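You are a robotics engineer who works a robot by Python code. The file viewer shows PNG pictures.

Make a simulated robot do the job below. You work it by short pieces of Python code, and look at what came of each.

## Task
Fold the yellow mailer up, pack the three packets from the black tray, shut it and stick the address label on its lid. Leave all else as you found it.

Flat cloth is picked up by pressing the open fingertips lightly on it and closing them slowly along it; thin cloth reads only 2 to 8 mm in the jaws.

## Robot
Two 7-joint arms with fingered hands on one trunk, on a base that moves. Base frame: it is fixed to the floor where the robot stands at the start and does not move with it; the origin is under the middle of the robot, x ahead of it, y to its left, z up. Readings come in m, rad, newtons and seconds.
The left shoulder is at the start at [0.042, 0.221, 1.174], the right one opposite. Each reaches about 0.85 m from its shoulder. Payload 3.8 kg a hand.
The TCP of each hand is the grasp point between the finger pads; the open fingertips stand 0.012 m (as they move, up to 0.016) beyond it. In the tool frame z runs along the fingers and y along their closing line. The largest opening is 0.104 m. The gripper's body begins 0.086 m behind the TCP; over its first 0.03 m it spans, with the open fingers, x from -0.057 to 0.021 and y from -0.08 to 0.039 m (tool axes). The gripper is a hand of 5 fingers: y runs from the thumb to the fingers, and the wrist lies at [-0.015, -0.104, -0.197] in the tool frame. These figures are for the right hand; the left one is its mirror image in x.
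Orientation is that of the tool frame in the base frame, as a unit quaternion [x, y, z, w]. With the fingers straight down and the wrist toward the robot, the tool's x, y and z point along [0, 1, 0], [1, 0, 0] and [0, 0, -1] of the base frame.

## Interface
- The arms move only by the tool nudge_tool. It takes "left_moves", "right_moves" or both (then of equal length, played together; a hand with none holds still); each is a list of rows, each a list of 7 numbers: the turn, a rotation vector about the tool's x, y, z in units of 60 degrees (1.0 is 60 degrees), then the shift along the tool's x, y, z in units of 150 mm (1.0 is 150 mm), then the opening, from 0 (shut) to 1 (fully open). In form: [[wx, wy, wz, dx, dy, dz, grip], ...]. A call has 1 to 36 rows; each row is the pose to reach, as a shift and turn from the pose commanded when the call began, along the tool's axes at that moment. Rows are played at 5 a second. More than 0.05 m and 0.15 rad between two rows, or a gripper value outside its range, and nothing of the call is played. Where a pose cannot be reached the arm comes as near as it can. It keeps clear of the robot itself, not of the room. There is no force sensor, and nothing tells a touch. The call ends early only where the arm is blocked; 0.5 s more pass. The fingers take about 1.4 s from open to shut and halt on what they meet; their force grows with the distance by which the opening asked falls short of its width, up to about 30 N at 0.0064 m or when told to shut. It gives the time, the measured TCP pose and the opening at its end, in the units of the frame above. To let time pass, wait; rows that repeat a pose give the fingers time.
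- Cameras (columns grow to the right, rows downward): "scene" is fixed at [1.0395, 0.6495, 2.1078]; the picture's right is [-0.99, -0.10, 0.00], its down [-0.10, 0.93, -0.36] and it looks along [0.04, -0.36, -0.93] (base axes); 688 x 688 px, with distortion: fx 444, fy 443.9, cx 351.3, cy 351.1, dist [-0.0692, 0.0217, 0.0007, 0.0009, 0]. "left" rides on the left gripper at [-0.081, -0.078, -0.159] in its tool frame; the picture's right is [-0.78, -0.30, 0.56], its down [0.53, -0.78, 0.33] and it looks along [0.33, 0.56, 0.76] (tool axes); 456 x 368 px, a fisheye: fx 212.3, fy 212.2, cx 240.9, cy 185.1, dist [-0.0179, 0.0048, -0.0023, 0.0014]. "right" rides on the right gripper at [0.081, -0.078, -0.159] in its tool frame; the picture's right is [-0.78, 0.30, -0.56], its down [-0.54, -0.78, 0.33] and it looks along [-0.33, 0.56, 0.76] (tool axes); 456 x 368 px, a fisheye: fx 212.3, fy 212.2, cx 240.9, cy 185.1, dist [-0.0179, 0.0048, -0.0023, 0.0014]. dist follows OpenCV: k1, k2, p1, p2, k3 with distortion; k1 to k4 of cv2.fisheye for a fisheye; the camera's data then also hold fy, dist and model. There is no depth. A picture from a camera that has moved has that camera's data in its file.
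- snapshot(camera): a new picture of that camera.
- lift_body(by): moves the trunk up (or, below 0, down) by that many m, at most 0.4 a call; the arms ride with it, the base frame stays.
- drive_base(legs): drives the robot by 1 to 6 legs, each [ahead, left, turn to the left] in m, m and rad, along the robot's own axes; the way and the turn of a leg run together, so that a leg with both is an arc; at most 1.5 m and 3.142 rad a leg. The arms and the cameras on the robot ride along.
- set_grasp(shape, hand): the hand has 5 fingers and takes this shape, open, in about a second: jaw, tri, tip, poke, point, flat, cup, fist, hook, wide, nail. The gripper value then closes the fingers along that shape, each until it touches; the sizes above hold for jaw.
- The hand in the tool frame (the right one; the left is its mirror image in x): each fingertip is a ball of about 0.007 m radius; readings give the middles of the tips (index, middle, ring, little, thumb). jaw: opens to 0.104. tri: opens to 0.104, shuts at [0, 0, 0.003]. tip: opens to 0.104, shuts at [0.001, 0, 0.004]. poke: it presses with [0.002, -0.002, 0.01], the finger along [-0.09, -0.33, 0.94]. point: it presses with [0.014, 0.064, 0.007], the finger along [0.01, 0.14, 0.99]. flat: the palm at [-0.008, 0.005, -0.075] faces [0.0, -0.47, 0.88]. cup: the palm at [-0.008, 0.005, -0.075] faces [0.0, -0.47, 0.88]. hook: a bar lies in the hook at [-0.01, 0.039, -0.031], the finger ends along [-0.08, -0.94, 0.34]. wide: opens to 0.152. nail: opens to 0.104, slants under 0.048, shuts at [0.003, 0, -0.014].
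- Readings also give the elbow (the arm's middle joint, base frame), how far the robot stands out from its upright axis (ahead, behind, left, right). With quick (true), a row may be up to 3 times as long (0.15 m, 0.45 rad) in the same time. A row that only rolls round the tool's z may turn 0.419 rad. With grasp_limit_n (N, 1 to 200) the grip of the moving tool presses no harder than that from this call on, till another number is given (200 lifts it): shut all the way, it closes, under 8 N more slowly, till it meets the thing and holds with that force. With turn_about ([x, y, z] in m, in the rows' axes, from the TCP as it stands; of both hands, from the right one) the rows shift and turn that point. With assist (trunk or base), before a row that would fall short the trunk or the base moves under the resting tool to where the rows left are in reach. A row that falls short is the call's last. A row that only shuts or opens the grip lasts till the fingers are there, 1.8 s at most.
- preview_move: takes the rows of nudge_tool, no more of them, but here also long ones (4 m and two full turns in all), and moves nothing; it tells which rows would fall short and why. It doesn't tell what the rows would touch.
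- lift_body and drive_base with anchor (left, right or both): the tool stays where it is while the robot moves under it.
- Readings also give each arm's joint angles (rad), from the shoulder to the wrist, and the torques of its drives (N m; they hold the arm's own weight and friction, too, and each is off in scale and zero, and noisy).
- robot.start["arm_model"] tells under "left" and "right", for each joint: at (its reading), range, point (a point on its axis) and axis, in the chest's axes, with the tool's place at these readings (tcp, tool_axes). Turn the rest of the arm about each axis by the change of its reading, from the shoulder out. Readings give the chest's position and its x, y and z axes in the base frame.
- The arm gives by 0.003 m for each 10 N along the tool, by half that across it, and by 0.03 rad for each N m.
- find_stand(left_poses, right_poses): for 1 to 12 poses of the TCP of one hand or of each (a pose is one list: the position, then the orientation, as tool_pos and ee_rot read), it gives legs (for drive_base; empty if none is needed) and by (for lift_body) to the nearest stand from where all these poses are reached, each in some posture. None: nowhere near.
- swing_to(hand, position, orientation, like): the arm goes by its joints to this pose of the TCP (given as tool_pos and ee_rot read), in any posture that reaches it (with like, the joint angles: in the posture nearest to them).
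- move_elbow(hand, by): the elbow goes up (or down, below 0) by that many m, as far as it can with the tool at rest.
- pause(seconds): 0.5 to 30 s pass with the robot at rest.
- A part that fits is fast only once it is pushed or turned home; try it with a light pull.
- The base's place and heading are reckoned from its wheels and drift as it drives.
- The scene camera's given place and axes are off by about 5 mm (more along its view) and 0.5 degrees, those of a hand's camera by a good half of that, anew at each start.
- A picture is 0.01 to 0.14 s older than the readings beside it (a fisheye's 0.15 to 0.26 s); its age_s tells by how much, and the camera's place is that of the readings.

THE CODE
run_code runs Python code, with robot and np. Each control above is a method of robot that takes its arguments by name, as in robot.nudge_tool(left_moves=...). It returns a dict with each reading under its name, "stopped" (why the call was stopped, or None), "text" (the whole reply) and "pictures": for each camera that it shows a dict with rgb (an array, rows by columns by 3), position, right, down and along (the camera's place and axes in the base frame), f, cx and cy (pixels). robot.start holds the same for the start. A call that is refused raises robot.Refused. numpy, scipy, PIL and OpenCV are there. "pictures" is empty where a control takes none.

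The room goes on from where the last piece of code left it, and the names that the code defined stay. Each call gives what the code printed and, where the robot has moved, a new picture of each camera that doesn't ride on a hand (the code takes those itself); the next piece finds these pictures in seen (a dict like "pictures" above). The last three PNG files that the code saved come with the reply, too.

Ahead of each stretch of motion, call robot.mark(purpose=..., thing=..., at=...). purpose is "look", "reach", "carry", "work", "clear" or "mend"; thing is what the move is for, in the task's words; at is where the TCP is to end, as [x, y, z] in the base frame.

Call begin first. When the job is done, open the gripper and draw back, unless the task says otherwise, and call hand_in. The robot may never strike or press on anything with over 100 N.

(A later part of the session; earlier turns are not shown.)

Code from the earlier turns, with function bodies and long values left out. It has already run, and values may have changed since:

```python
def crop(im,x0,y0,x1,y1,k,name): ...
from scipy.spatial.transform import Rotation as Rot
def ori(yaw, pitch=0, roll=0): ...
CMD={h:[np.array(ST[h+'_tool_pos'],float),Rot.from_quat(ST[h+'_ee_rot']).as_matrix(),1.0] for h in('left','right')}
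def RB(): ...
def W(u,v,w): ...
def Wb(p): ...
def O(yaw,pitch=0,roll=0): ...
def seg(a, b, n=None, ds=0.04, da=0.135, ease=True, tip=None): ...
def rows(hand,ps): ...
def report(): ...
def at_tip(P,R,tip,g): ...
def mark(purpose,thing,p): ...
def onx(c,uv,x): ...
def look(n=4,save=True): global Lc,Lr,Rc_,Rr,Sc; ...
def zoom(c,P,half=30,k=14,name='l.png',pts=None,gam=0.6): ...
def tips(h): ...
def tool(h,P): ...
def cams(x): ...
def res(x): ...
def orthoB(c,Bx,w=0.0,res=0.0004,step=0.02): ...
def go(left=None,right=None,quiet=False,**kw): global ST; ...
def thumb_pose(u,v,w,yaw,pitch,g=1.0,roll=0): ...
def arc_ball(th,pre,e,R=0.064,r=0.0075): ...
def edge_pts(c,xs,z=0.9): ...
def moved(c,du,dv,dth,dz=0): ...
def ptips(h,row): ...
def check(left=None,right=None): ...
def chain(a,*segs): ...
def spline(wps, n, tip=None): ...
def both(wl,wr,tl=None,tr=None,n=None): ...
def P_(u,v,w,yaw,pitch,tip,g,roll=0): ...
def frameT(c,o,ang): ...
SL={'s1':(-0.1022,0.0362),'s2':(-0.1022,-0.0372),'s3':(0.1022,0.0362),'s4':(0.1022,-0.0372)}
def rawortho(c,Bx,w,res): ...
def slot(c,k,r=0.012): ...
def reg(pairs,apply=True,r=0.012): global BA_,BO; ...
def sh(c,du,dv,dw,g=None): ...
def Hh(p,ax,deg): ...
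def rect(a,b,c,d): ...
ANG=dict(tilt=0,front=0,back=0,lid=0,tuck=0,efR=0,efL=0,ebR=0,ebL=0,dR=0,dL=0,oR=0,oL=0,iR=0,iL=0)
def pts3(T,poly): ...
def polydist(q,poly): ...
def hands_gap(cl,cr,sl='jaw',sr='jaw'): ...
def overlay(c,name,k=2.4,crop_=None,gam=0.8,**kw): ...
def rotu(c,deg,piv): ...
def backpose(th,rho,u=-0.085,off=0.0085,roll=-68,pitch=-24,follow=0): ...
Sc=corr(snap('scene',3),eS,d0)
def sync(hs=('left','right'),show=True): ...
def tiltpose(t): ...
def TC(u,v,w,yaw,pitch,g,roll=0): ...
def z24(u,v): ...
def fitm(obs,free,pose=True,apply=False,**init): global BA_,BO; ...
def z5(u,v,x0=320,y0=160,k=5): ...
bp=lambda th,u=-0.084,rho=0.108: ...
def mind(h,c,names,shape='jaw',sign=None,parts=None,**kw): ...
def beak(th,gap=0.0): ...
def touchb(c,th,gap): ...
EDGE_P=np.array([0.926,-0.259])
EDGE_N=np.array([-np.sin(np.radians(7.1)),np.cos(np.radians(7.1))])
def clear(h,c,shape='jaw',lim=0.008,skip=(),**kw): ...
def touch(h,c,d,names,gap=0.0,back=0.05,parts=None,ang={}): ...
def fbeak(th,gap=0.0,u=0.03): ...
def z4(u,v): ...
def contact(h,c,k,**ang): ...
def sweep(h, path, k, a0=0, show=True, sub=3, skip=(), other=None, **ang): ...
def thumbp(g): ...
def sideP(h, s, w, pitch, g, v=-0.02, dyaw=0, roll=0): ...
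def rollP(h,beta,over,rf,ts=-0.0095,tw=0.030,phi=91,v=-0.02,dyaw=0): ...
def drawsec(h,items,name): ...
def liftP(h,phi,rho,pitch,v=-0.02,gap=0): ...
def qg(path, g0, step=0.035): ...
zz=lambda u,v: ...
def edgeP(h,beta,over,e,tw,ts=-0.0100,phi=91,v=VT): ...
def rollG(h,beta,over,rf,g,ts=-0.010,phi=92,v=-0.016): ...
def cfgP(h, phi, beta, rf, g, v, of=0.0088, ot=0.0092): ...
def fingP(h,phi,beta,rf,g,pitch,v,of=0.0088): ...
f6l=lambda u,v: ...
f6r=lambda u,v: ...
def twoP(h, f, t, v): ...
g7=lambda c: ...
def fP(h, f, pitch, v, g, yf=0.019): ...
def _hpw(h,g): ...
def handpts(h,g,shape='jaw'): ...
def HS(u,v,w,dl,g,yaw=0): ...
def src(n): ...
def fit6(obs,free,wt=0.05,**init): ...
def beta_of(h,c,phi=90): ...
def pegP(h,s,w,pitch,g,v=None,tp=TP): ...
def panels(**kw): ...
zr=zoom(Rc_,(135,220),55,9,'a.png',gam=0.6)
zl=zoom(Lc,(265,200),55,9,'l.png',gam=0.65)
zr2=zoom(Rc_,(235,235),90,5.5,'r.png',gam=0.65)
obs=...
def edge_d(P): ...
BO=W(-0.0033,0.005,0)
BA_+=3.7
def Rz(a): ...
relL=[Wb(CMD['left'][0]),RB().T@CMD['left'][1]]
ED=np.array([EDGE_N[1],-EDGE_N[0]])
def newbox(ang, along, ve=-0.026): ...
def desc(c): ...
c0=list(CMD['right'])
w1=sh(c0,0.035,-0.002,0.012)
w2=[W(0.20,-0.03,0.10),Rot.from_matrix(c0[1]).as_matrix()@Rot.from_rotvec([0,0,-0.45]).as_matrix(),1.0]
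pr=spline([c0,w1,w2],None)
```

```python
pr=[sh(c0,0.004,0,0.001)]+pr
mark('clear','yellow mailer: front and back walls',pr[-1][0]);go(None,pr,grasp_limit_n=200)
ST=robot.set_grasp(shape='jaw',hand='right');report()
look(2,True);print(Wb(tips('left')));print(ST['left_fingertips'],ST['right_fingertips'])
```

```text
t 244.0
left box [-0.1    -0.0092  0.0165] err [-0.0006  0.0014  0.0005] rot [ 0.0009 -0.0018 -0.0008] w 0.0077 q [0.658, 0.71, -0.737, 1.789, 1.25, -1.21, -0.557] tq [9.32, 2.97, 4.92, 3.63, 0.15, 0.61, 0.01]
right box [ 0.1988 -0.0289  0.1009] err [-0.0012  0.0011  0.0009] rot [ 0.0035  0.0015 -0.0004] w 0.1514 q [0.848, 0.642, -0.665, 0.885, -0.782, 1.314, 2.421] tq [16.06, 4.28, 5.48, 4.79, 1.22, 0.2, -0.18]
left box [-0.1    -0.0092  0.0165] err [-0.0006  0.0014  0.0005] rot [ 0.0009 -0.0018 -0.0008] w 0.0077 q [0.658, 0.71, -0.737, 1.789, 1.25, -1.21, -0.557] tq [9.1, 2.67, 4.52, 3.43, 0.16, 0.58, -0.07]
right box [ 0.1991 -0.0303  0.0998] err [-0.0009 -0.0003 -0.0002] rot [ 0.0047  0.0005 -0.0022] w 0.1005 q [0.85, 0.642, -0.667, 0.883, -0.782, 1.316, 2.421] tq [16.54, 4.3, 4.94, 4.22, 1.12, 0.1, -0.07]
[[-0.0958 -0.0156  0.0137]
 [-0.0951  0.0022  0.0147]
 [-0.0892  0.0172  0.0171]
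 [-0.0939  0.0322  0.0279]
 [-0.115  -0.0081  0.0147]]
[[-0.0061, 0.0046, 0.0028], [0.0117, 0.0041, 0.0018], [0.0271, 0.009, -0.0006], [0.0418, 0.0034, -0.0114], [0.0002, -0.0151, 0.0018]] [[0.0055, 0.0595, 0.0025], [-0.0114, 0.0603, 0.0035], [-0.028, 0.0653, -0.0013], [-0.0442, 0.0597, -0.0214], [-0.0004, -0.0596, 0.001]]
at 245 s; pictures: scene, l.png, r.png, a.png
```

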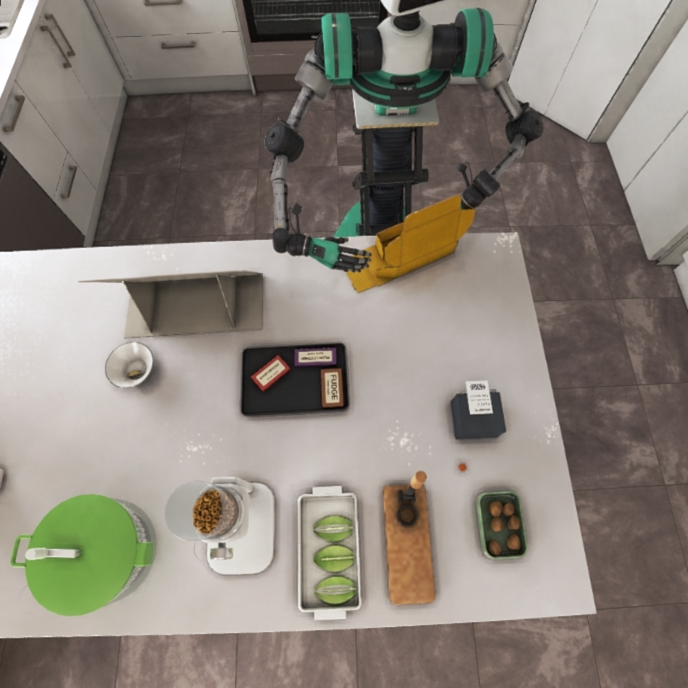

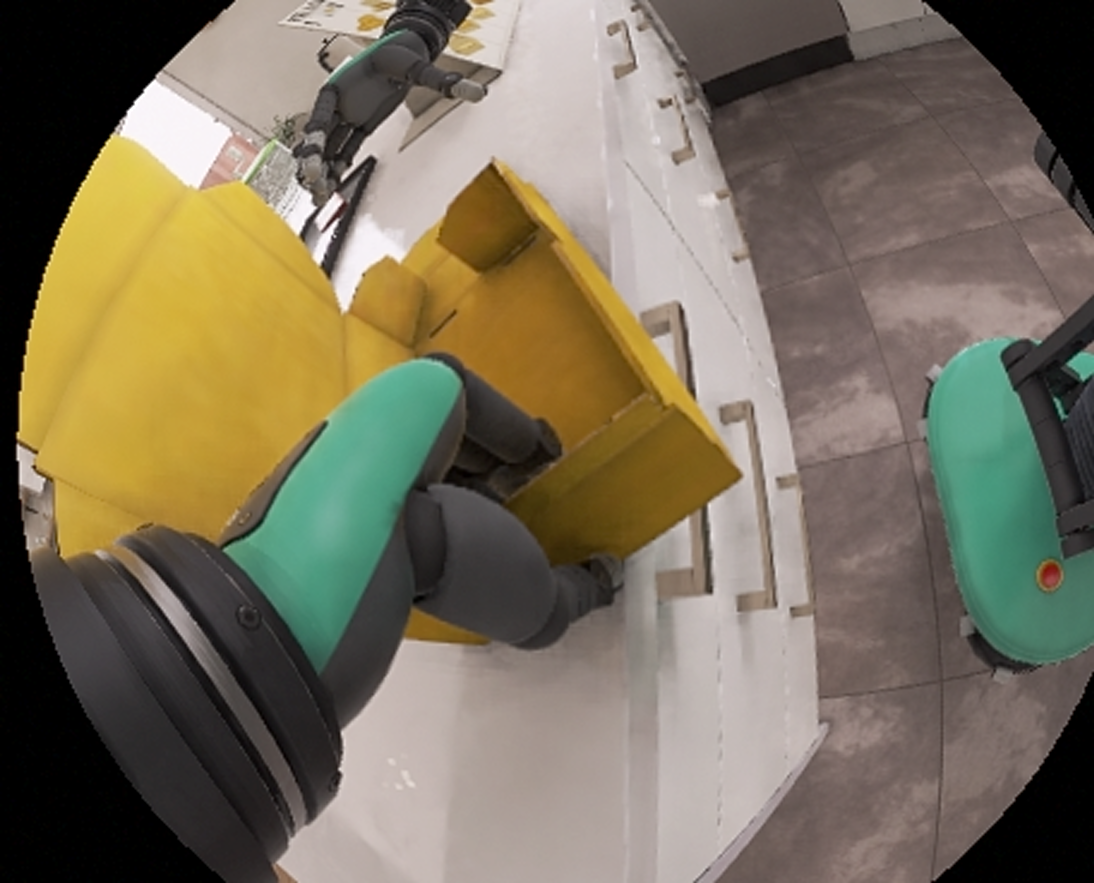

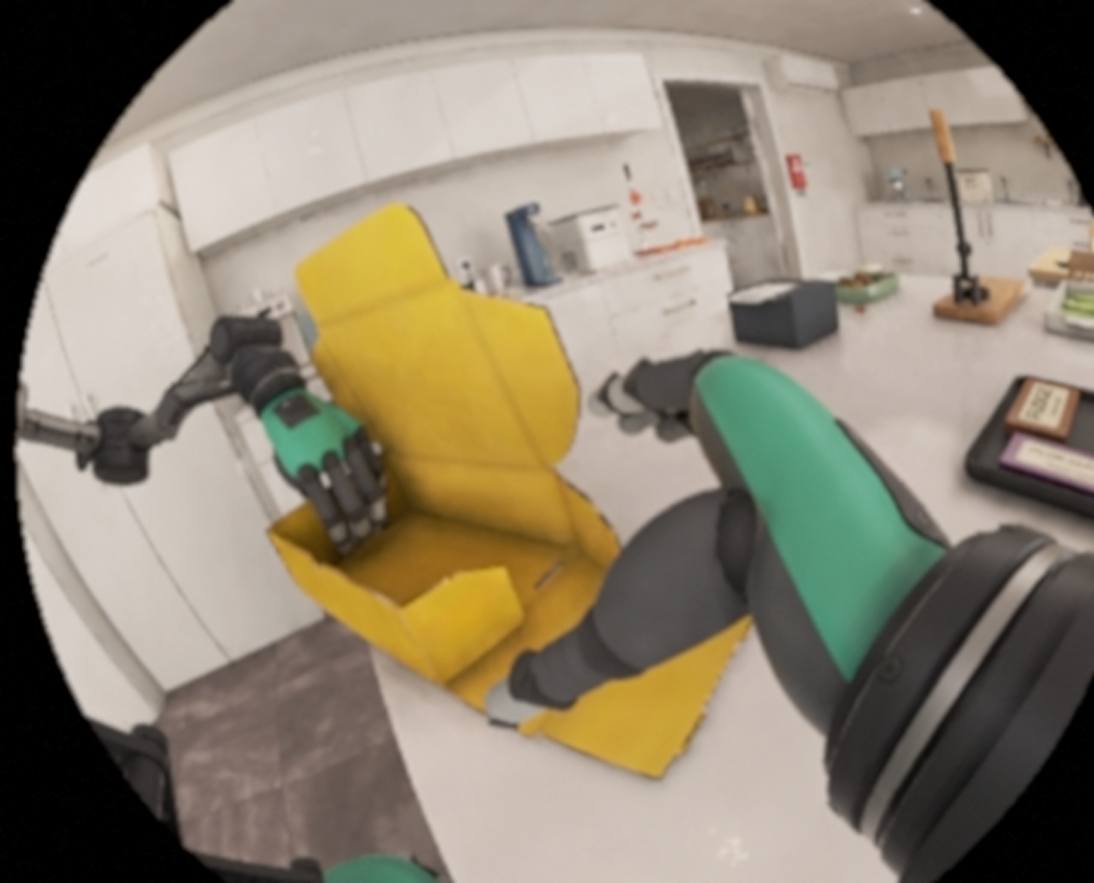

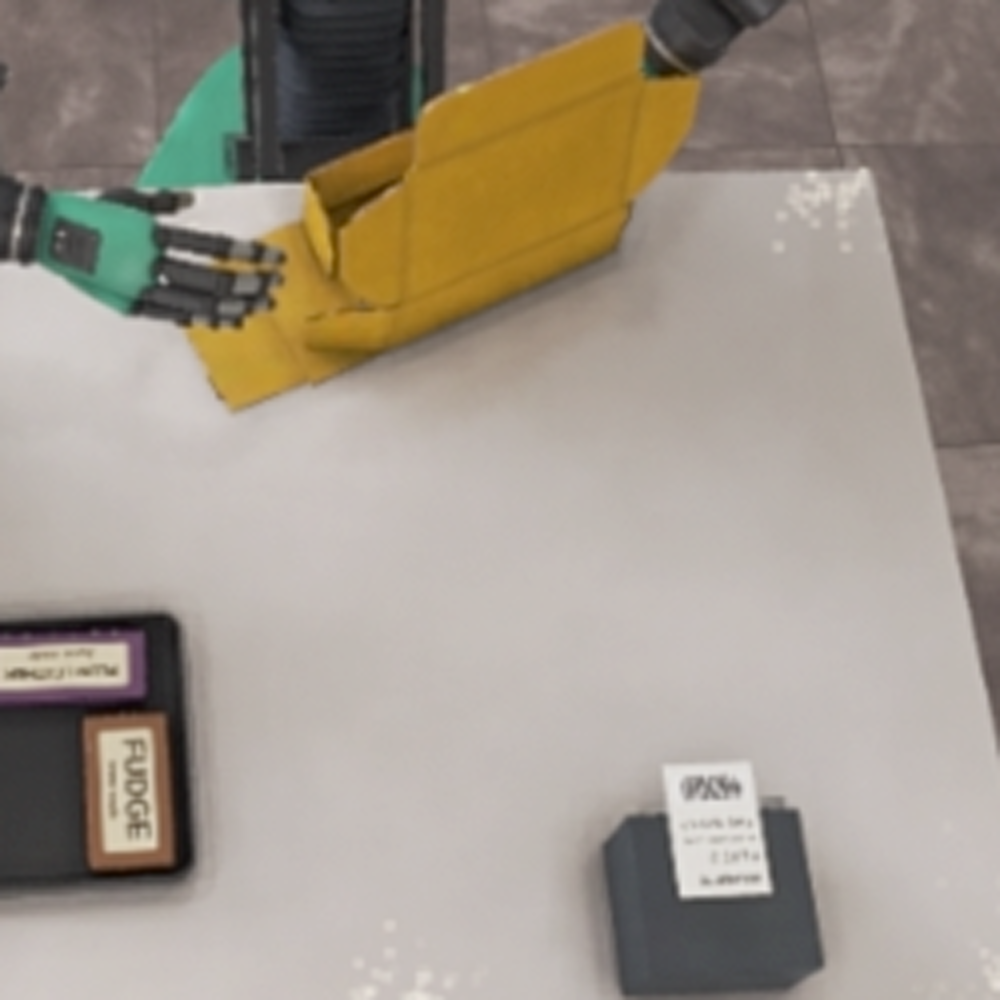

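```python
ANG.update(ebR=30)
relP=Wb(CMD['left'][0]);relR=RB().T@CMD['left'][1]
def box_from_left(c):
    R=c[1]@relR.T;a=np.degrees(np.arctan2(R[1,0],R[0,0]));o=c[0]-Rz(a)@relP;o[2]=0.9;return o,a
class inbox:
    def __init__(s,o,a): s.o=o;s.a=a
    def __enter__(s):
        global BO,BA_
        s.old=(BO.copy(),BA_);BO=np.array(s.o);BA_=s.a
    def __exit__(s,*e):
        global BO,BA_
        BO,BA_=s.old
NA=-15;NO=newbox(NA,0.105)
cL=[NO+Rz(NA)@relP+[0,0,0.0005],Rz(NA)@relR,0.0]
# the mailer's middle keeps to the table while it turns
wl=[]
for t in (0.33,0.66,1.0):
    a=BA_+(NA-BA_)*t;o=BO*(1-t)+NO*t+np.r_[EDGE_N,0]*0.012*np.sin(np.pi*t);wl.append([o+Rz(a)@relP+[0,0,0.001],Rz(a)@relR,0.0])
with inbox(NO,NA):
    hov=at_tip(W(-0.1035,-0.050,0.094),O(88,42),(0,-0.009,0.003),0.04)
    m1=TC(0.03,-0.10,0.125,112,42,0.25)
    prs=at_tip(W(-0.1035,-0.047,0.072),O(88,42),(0,-0.009,0.003),0.04)
    print(hands_gap(cL,prs),clear('right',prs,lim=0.01))
CMD['right'][2]=1.0
pl,pr=both(wl,[m1,hov])
pr=qg(pr,1.0)
for a,b in zip(pl,pr):
    o,an=box_from_left(a)
    with inbox(o,an): print(round(an),np.round(edge_d(o),3),desc(b),clear('right',b,lim=0.02),hands_gap(a,b))
print(check(pl,pr))
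```

```text
palm-middle -9 ['thumb-front(in) 8', 'thumb-efL(in) 3', 'thumb-oL(in) 1', 'thumb-sL(out) -0', 'thumb-iL(in) -0']
31 0.061 (array([ 0.1878, -0.0449,  0.1031]), 'yaw 130 pitch 38 g 1.00') [] middle-index 221
28 0.064 (array([ 0.1679, -0.069 ,  0.1084]), 'yaw 126 pitch 35 g 0.90') [] middle-index 203
25 0.066 (array([ 0.1511, -0.0877,  0.1127]), 'yaw 122 pitch 33 g 0.84') [] middle-index 190
22 0.068 (array([ 0.1363, -0.1013,  0.1161]), 'yaw 119 pitch 32 g 0.78') [] middle-index 181
19 0.07 (array([ 0.1226, -0.1105,  0.1189]), 'yaw 116 pitch 32 g 0.71') [] middle-index 173
16 0.071 (array([ 0.1093, -0.1159,  0.121 ]), 'yaw 114 pitch 32 g 0.65') [] middle-index 165
13 0.073 (array([ 0.0961, -0.1183,  0.1226]), 'yaw 112 pitch 32 g 0.59') [] middle-index 156
10 0.073 (array([ 0.0826, -0.1186,  0.1237]), 'yaw 110 pitch 33 g 0.53') [] index-index 146
7 0.074 (array([ 0.0687, -0.1173,  0.1244]), 'yaw 108 pitch 35 g 0.46') [] index-index 135
4 0.074 (array([ 0.054 , -0.1151,  0.1248]), 'yaw 106 pitch 36 g 0.40') [] index-index 123
1 0.073 (array([ 0.0388, -0.1126,  0.1249]), 'yaw 104 pitch 38 g 0.34') [] index-index 111
-2 0.072 (array([ 0.0228, -0.1107,  0.125 ]), 'yaw 102 pitch 41 g 0.28') [] index-index 99
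-5 0.071 (array([ 0.0045, -0.1077,  0.1243]), 'yaw 99 pitch 42 g 0.22') [] index-index 86
-8 0.07 (array([-0.0242, -0.0911,  0.1191]), 'yaw 95 pitch 42 g 0.16') [] palm-index 56
-11 0.068 (array([-0.0561, -0.0705,  0.1121]), 'yaw 92 pitch 42 g 0.11') [] palm-index 22
-14 0.066 (array([-0.0894, -0.0518,  0.105 ]), 'yaw 89 pitch 42 g 0.04') [] palm-middle 0
-15 0.065 (array([-0.1033, -0.0453,  0.1023]), 'yaw 88 pitch 42 g 0.04') [] palm-middle -7
PREVIEW: ['right hand would fall short: row 9, 10, 11 (row 9: joint 4 at its end (1 is at the shoulder); short by 0.019 m and 0.122 rad; the last pose is in reach with the trunk moved by 0.05 m; with assist the robot looks for a place from which the rows are in reach)']
False
at 245 s; pictures: scene
```

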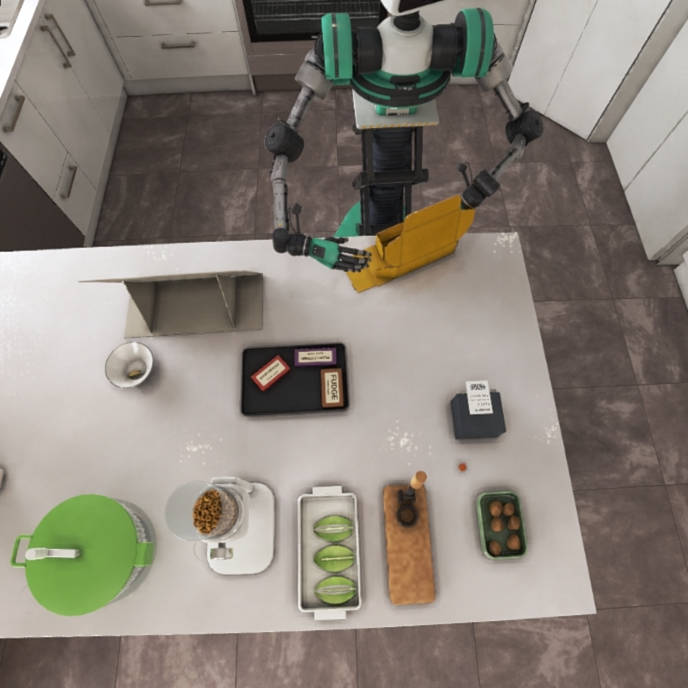

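```python
def gapn(cl,cr): return float(hands_gap(cl,cr).split()[-1])
res=[]
with inbox(NO,NA):
    for yaw in (90,105,120,135):
        for pit in (35,45,52,58):
            for roll in (-20,0,20):
                for v_ in (-0.052,-0.058):
                    c=at_tip(W(-0.1035,v_,0.072),O(yaw,pit,roll),(0,-0.009,0.003),0.04)
                    fr=mind('right',c,['front'])*1000
                    res.append((round(min(gapn(cL,c),gapn(cL,sh(c,0,-0.004,0.012)))),round(fr,1),yaw,pit,roll,v_))
res=[r_ for r_ in res if r_[1]>1.5];res.sort(reverse=True);print(res[:25])
```

```text
[(4, np.float64(1.9), 90, 58, -20, -0.052), (4, np.float64(1.9), 90, 45, -20, -0.058), (3, np.float64(2.1), 90, 58, 0, -0.052), (3, np.float64(2.0), 90, 45, 0, -0.058), (3, np.float64(1.9), 90, 58, 20, -0.052), (3, np.float64(1.9), 90, 45, 20, -0.058), (2, np.float64(3.3), 90, 52, -20, -0.052), (2, np.float64(1.9), 105, 45, -20, -0.058), (0, np.float64(3.5), 90, 52, 0, -0.052), (0, np.float64(3.3), 90, 52, 20, -0.052), (0, np.float64(2.1), 105, 45, 0, -0.058), (0, np.float64(1.9), 105, 58, -20, -0.052), (-1, np.float64(2.2), 105, 58, 0, -0.052), (-1, np.float64(2.1), 120, 45, -20, -0.058), (-1, np.float64(1.9), 135, 52, -20, -0.058), (-2, np.float64(4.5), 90, 45, -20, -0.052), (-2, np.float64(3.3), 105, 52, -20, -0.052), (-2, np.float64(2.8), 105, 35, -20, -0.058), (-2, np.float64(2.8), 90, 35, -20, -0.058), (-2, np.float64(2.1), 105, 45, 20, -0.058), (-2, np.float64(2.0), 105, 58, 20, -0.052), (-3, np.float64(4.8), 90, 45, 0, -0.052), (-3, np.float64(4.5), 90, 45, 20, -0.052), (-3, np.float64(3.6), 105, 52, 0, -0.052), (-3, np.float64(3.0), 90, 35, 0, -0.058)]
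at 245 s; pictures: none, as the robot has not moved
```

```python
def idxp(h,g): return np.array([0.0058*(1 if h=='right' else -1),0.007+0.052*g,0.003])
with inbox(NO,NA):
    for yaw in (90,105,120):
        for pit in (25,35,45):
            c=at_tip(W(-0.1035,-0.052,0.072),O(yaw,pit),idxp('right',0.6),0.6)
            print(yaw,pit,hands_gap(cL,c),hands_gap(cL,sh(c,0,-0.004,0.02)),clear('right',c,lim=0.012,skip=('oL','sL','iL','efL')))
    hov=at_tip(W(-0.1035,-0.056,0.096),O(100,35),idxp('right',0.6),0.6)
    m1=TC(0.06,-0.06,0.125,118,50,0.8)
pl,pr=both(wl,[m1,hov])
pr=qg(pr,1.0)
for a,b in zip(pl,pr):
    o,an=box_from_left(a)
    with inbox(o,an): print(round(an),np.round(edge_d(o),3),desc(b),clear('right',b,lim=0.02),hands_gap(a,b))
print(check(pl,pr))
```

```text
90 25 palm-middle 11 palm-middle 11 ['index-front(in) 9', 'middle-front(in) 9', 'ring-front(in) 10']
90 35 index-middle 14 palm-middle 14 ['index-front(in) 8', 'middle-front(in) 9', 'ring-front(in) 10']
90 45 index-middle 14 palm-middle 16 ['index-front(in) 7', 'middle-front(in) 10', 'ring-front(in) 9', 'thumb-table 10']
105 25 index-ring 5 index-ring 7 ['index-front(in) 9']
105 35 index-ring 7 index-ring 8 ['index-front(in) 8']
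105 45 index-ring 7 index-ring 8 ['index-front(in) 7', 'thumb-table 10']
120 25 index-ring -3 palm-ring -1 ['index-front(in) 9']
120 35 index-ring -2 index-ring -0 ['index-front(in) 8']
120 45 index-ring -1 index-ring 0 ['index-front(in) 7', 'thumb-table 10']
31 0.061 (array([ 0.1927, -0.0369,  0.1033]), 'yaw 131 pitch 39 g 1.00') [] middle-index 226
28 0.064 (array([ 0.1802, -0.048 ,  0.1086]), 'yaw 127 pitch 37 g 1.00') [] middle-index 214
25 0.066 (array([ 0.1684, -0.0575,  0.1129]), 'yaw 124 pitch 36 g 1.00') [] middle-index 203
22 0.068 (array([ 0.1568, -0.0652,  0.1164]), 'yaw 122 pitch 36 g 1.00') [] middle-index 193
19 0.07 (array([ 0.1454, -0.0713,  0.1192]), 'yaw 120 pitch 36 g 0.96') [] middle-index 183
16 0.071 (array([ 0.1337, -0.0758,  0.1212]), 'yaw 118 pitch 37 g 0.96') [] middle-index 173
13 0.073 (array([ 0.1218, -0.0791,  0.1228]), 'yaw 116 pitch 38 g 0.96') [] middle-index 163
10 0.073 (array([ 0.1097, -0.0812,  0.1238]), 'yaw 114 pitch 40 g 0.91') [] middle-index 153
7 0.074 (array([ 0.0972, -0.0822,  0.1245]), 'yaw 112 pitch 41 g 0.91') [] middle-index 143
4 0.074 (array([ 0.0842, -0.0821,  0.1248]), 'yaw 111 pitch 44 g 0.86') [] middle-index 132
1 0.073 (array([ 0.0703, -0.0808,  0.125 ]), 'yaw 109 pitch 46 g 0.86') [] middle-index 120
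-2 0.072 (array([ 0.0554, -0.0786,  0.125 ]), 'yaw 107 pitch 49 g 0.81') [] middle-index 108
-5 0.071 (array([ 0.0313, -0.0765,  0.1215]), 'yaw 104 pitch 47 g 0.77') [] middle-index 86
-8 0.07 (array([-0.0053, -0.0768,  0.1095]), 'yaw 102 pitch 43 g 0.72') [] palm-index 51
-11 0.068 (array([-0.0415, -0.0796,  0.0958]), 'yaw 101 pitch 39 g 0.67') [] palm-index 18
-14 0.066 (array([-0.0776, -0.0848,  0.082 ]), 'yaw 100 pitch 36 g 0.60') [] palm-middle 9
-15 0.065 (array([-0.0921, -0.0875,  0.0765]), 'yaw 100 pitch 35 g 0.60') [] index-ring 11
True
at 245 s; pictures: scene
```

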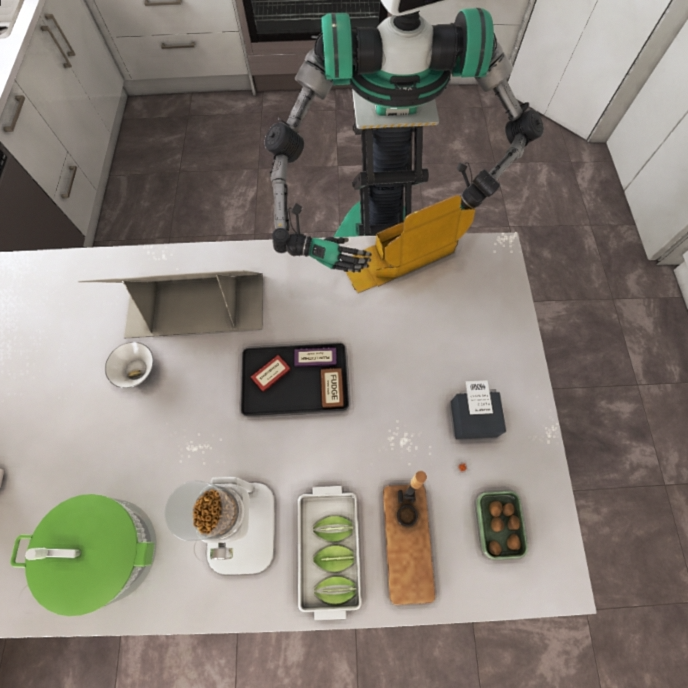

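```python
with inbox(NO,NA):
    hov=at_tip(W(-0.055,-0.068,0.108),O(97,36),idxp('right',0.6),0.6)
    m1=TC(0.06,-0.06,0.125,116,50,0.8)
pl,pr=both(wl,[m1,hov])
pr=qg(pr,1.0)
if check(pl,pr):
    mark('carry','yellow mailer',pl[-1][0]);go(pl,pr)
    BO,BA_=box_from_left(CMD['left']);print(BO,BA_)
    look(2,True);print(Wb(tips('left')));print(ST['left_elbow'],Wb(np.array(ST['left_elbow'])),Wb(Rc_['position']))
    overlay(Rc_,'r.png',2.4);overlay(Lc,'l.png',2.4);overlay(Sc,'a.png',5,(320,160,520,320))
```

```text
t 250.1
left box [-0.0607  0.0663  0.0163] err [ 0.0004  0.0007 -0.0007] rot [-0.002  -0.0001  0.0054] w 0.0059 q [1.141, 0.234, -0.866, 0.749, 1.482, -1.665, -1.684] tq [15.07, 0.12, 3.64, 4.62, 0.66, -0.05, -0.11]
right box [-0.0894 -0.0343  0.0892] err [0.0004 0.0003 0.0012] rot [-0.0012 -0.0005  0.0004] w 0.0623 q [0.581, -0.028, -1.265, 1.759, -0.805, -1.805, 1.279] tq [9.86, -5.82, 3.29, 5.59, -1.04, 0.37, -0.03]
[ 0.9326 -0.193   0.9   ] -14.99999999999999
[[-0.0927 -0.0166  0.0124]
 [-0.0957  0.0006  0.0154]
 [-0.0891  0.0166  0.0169]
 [-0.0938  0.0317  0.0277]
 [-0.114  -0.0086  0.0141]]
[0.7052, -0.4538, 1.1347] [-0.1521 -0.3108  0.2347] [-0.1038 -0.2637  0.1703]
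at 250 s; pictures: scene, r.png, l.png, a.png
```

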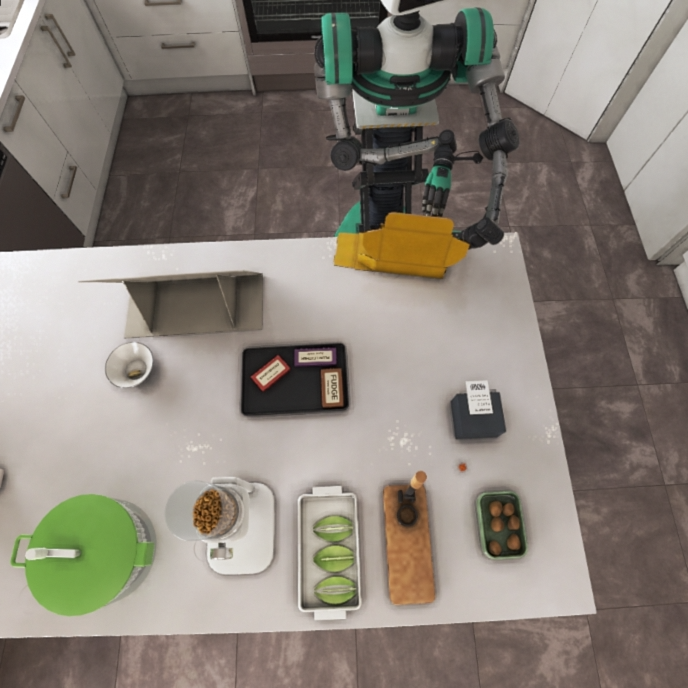

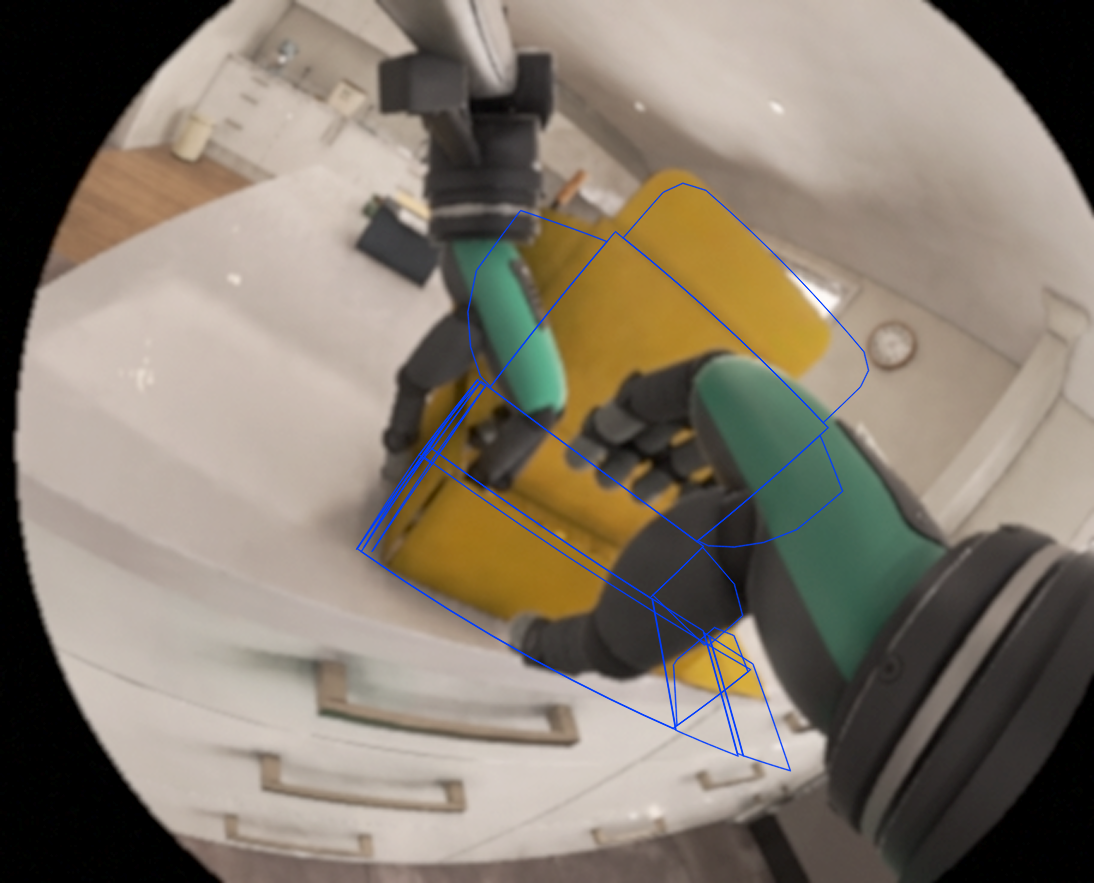

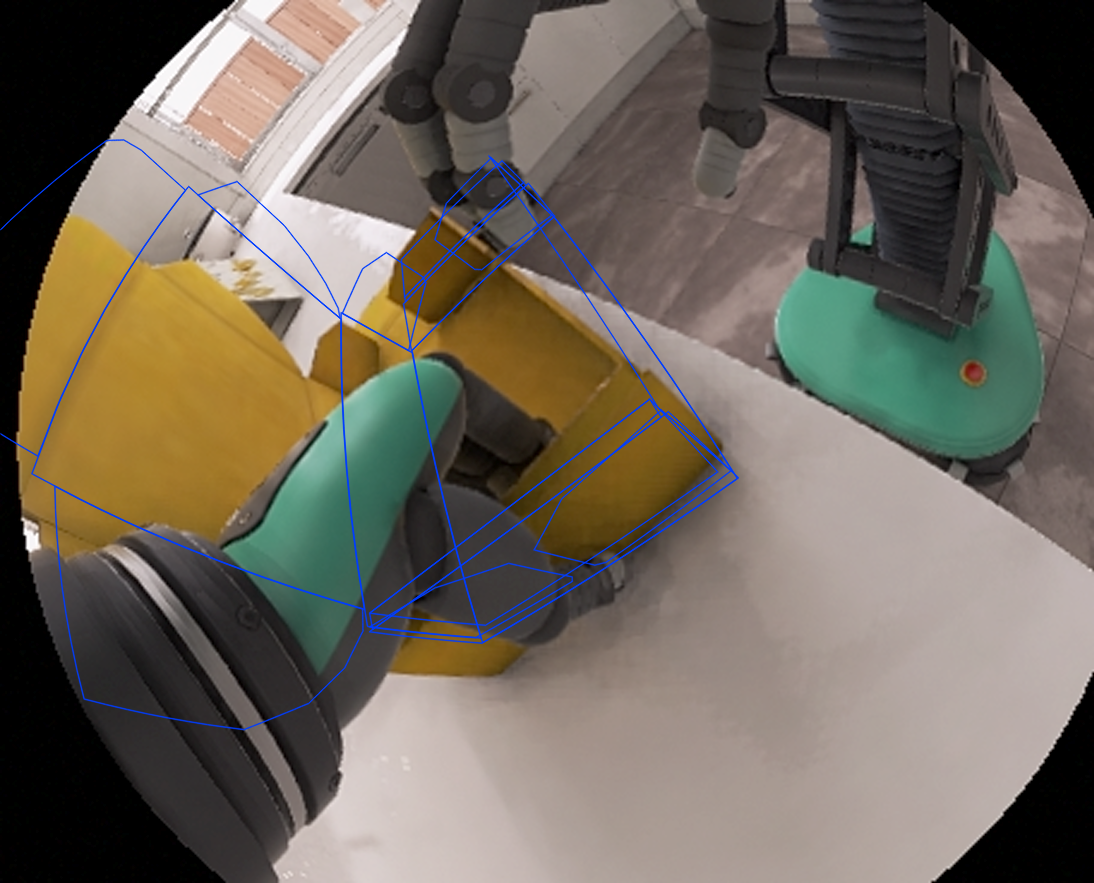

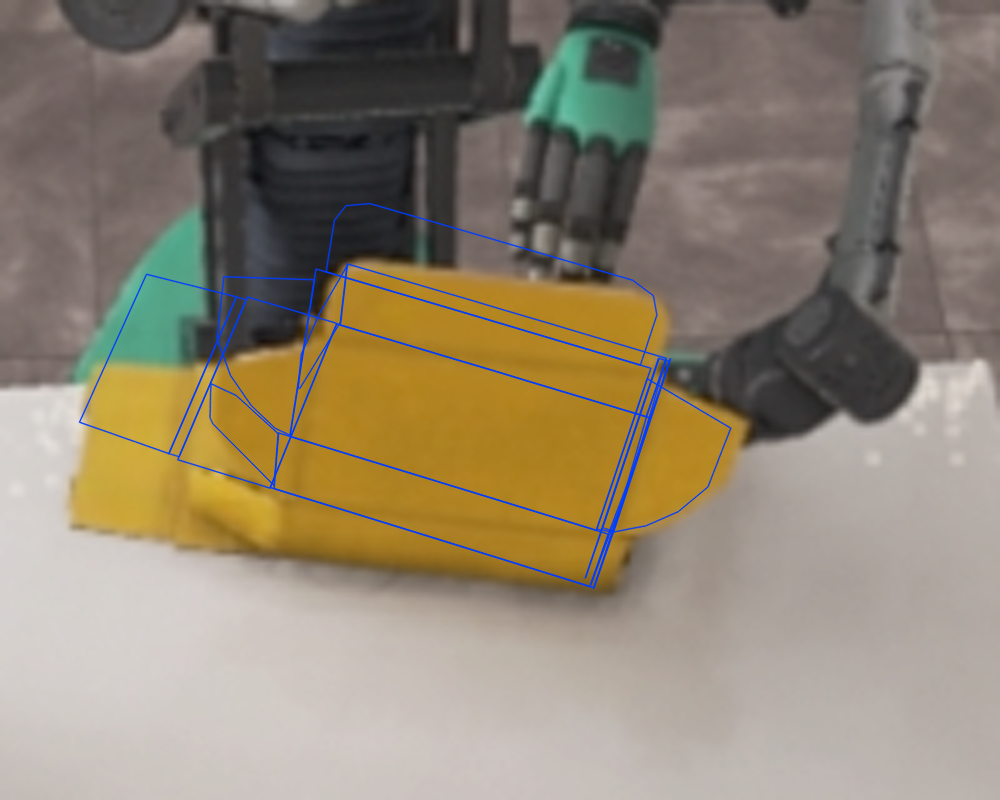

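```python
zr=zoom(Rc_,(200,205),55,9,'r.png',gam=0.55);zl=zoom(Lc,(255,185),60,8,'l.png',gam=0.6);crop(g7(Lc),0,0,456,368,2.4,'a.png')
print(ST['left_fingertips'])
```

```text
r.png origin 145 150 k 9
l.png origin 195 125 k 8
[[-0.0063, 0.0073, 0.0039], [0.0107, 0.0033, 0.0009], [0.0271, 0.009, -0.0006], [0.0418, 0.0034, -0.0114], [0.0004, -0.0144, 0.0022]]
at 250 s; pictures: r.png, l.png, a.png
```

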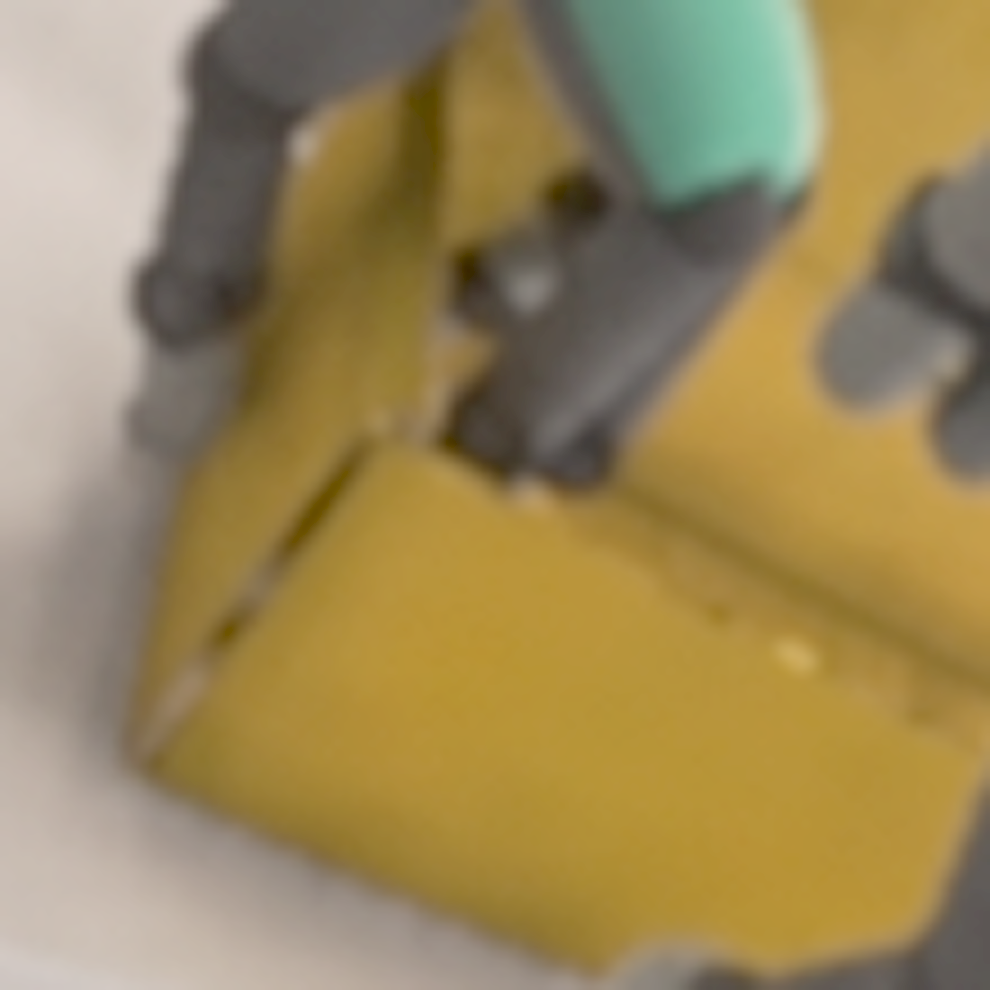

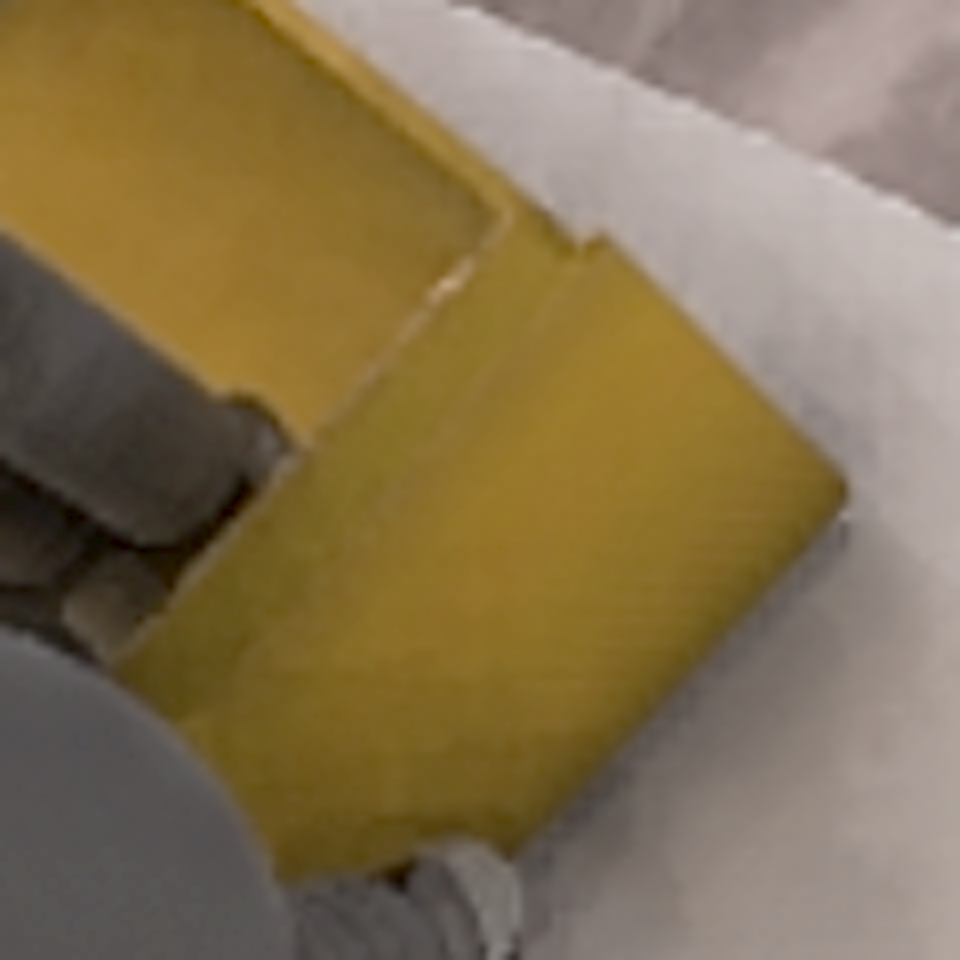

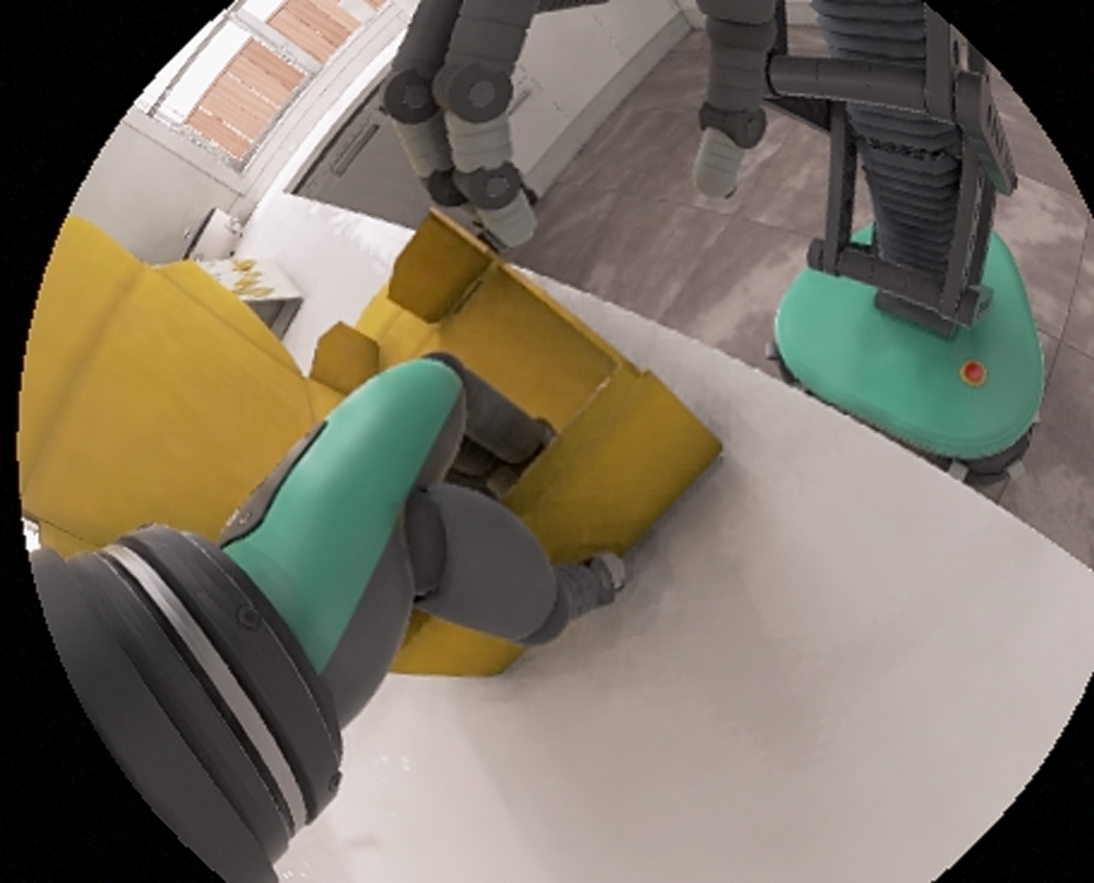

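```python
obs=[(Lc,'base',(-.109,-.0695),zl(850,495)),(Lc,'oL',(-.171,-.0695),zl(605,235)),(Lc,'sL',(-.178,-.067),zl(510,212)),(Lc,'base',(-.109,.0685),z24(503,674)),(Lc,'front',(.1055,-.133),z24(433,208)),
(Rc_,'base',(-.109,-.0695),zr(133,765)),(Rc_,'oL',(-.171,-.0695),zr(355,440)),(Rc_,'sL',(-.178,-.067),zr(425,425)),(Sc,'iR',(.241,.063),z5(72,527)),(Sc,'oR',(.171,.0685),z5(176,548)),(Lc,'back',(.098,.131),z24(308,377)),(Lc,'lid',(.098,.265),z24(147,263)),(Lc,'dR',(.151,.24),z24(191,260))]
x=fit6(obs,['front','back','oL','lid','stL'],wt=0.01,iL=180,stL=70)
```

```text
du,dv,dw mm [-4.  22.  -0.8] rot u,v,w [ 0.   0.6 13.3] {'front': 90.4, 'back': 93.4, 'oL': 89.2, 'lid': 3.5, 'stL': 53.5} res [0.4 1.1 1.  1.9 1.  2.  0.7 0.3 0.5 1.2 1.3 0.1 0.1]
at 250 s; pictures: none, as the robot has not moved
```

```python
BO=W(-0.004,0.022,0);BA_+=13.3;ANG.update(front=90.4,back=92,lid=5,oL=89.5,iL=180,stL=55)
print(Wb(tips('left')),desc(CMD['left']),desc(CMD['right']))
for v_ in (-0.052,-0.056):
  for yaw in (75,85):
    for pit in (30,40):
        c=at_tip(W(-0.104,v_,0.073),O(yaw,pit),idxp('right',0.6),0.6)
        print(v_,yaw,pit,hands_gap(CMD['left'],c),hands_gap(CMD['left'],sh(c,0.01,-0.008,0.015)),clear('right',c,lim=0.012,skip=('oL','sL','iL','efL')),Wb(c[0]+c[1]@np.array([0.081,-0.078,-0.159])))
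print(Wb(np.array(ST['left_elbow'])))
```

```text
[[-0.0952 -0.0172  0.0124]
 [-0.0942  0.0003  0.0154]
 [-0.084   0.0144  0.0169]
 [-0.0852  0.0301  0.0277]
 [-0.1141 -0.0045  0.0141]] (array([-0.1003, -0.0098,  0.017 ]), 'yaw -17 pitch 0 g 0.00') (array([-0.0682, -0.109 ,  0.088 ]), 'yaw 84 pitch 36 g 0.60')
-0.052 75 30 index-middle 13 index-middle 18 ['index-front(in) 10', 'middle-front(in) 6', 'ring-front(in) 5'] [-0.2236 -0.208   0.1552]
-0.052 75 40 index-middle 14 index-middle 19 ['index-front(in) 9', 'middle-front(in) 7', 'ring-front(in) 5'] [-0.2266 -0.2191  0.1224]
-0.052 85 30 index-middle 10 index-middle 15 ['index-front(in) 10', 'middle-front(in) 9', 'ring-front(in) 9'] [-0.1947 -0.2264  0.1552]
-0.052 85 40 index-middle 12 index-middle 16 ['index-front(in) 9', 'middle-front(in) 9', 'ring-front(in) 8'] [-0.1957 -0.2379  0.1224]
-0.056 75 30 index-middle 16 index-middle 22 ['index-front(in) 7', 'middle-front(in) 3', 'ring-front(in) 3'] [-0.2236 -0.212   0.1552]
-0.056 75 40 index-middle 18 index-index 23 ['index-front(in) 6', 'middle-front(in) 3', 'ring-front(in) 3'] [-0.2266 -0.2231  0.1224]
-0.056 85 30 index-middle 14 index-middle 19 ['index-front(in) 7', 'middle-front(in) 5', 'ring-front(in) 6'] [-0.1947 -0.2304  0.1552]
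-0.056 85 40 index-middle 15 index-middle 20 ['index-front(in) 6', 'middle-front(in) 6', 'ring-front(in) 6'] [-0.1957 -0.2419  0.1224]
[-0.2207 -0.2898  0.2347]
at 250 s; pictures: none, as the robot has not moved
```

```python
ip=idxp('right',0.6)
a_=at_tip(W(-0.102,-0.054,0.091),O(85,38),ip,0.6);b_=at_tip(W(-0.104,-0.052,0.078),O(85,38),ip,0.6)
pr=spline([CMD['right'],a_,b_],5,tip=ip)+[sh(b_,0,0,-0.005),sh(b_,0,0,-0.009),sh(b_,0,0,-0.012)]
for c in pr: print(desc(c),hands_gap(CMD['left'],c))
if check(None,pr):
    mark('work','yellow mailer: left inner wall tabs',pr[-1][0]);go(None,pr)
    look(2,True);print(Wb(tips('left')));print(Wb(tips('right')))
    zr=zoom(Rc_,W(-0.104,-0.06,0.055),45,11,'a.png',gam=0.55)
```

```text
(array([-0.0748, -0.1044,  0.0871]), 'yaw 84 pitch 36 g 0.60') palm-index 26
(array([-0.0863, -0.0963,  0.0831]), 'yaw 84 pitch 37 g 0.60') palm-index 18
(array([-0.0961, -0.089 ,  0.0754]), 'yaw 85 pitch 38 g 0.60') index-middle 12
(array([-0.1006, -0.0848,  0.0626]), 'yaw 85 pitch 38 g 0.60') palm-middle 10
(array([-0.101 , -0.0843,  0.0568]), 'yaw 85 pitch 38 g 0.60') index-middle 11
(array([-0.101 , -0.0843,  0.0518]), 'yaw 85 pitch 38 g 0.60') index-middle 12
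(array([-0.101 , -0.0843,  0.0478]), 'yaw 85 pitch 38 g 0.60') index-middle 12
(array([-0.101 , -0.0843,  0.0448]), 'yaw 85 pitch 38 g 0.60') index-middle 12
t 252.2
left box [-0.1005 -0.0095  0.0163] err [-0.0002  0.0003 -0.0007] rot [0.0004 0.0028 0.0054] w 0.0058 q [1.141, 0.232, -0.866, 0.744, 1.482, -1.663, -1.686] tq [14.37, -0.41, 4.08, 4.68, 0.85, -0.45, 0.01]
right box [-0.1024 -0.0849  0.0497] err [-0.0014 -0.0006  0.0049] rot [0.0109 0.0071 0.0031] w 0.0647 q [0.794, -0.056, -1.466, 1.515, -0.592, -1.782, 1.56] tq [8.73, -3.06, 3.9, 2.49, 0.54, -0.24, -0.13]
[[-0.0953 -0.0176  0.0124]
 [-0.0942 -0.0007  0.0139]
 [-0.0841  0.0139  0.0169]
 [-0.0852  0.0295  0.0277]
 [-0.1157 -0.0034  0.0136]]
[[-0.1046 -0.0497  0.0724]
 [-0.0885 -0.0544  0.0697]
 [-0.0719 -0.0565  0.0743]
 [-0.057  -0.0651  0.0856]
 [-0.1044 -0.1136  0.0227]]
a.png origin 188 158 k 11
at 252 s; pictures: scene, l.png, r.png, a.png
```

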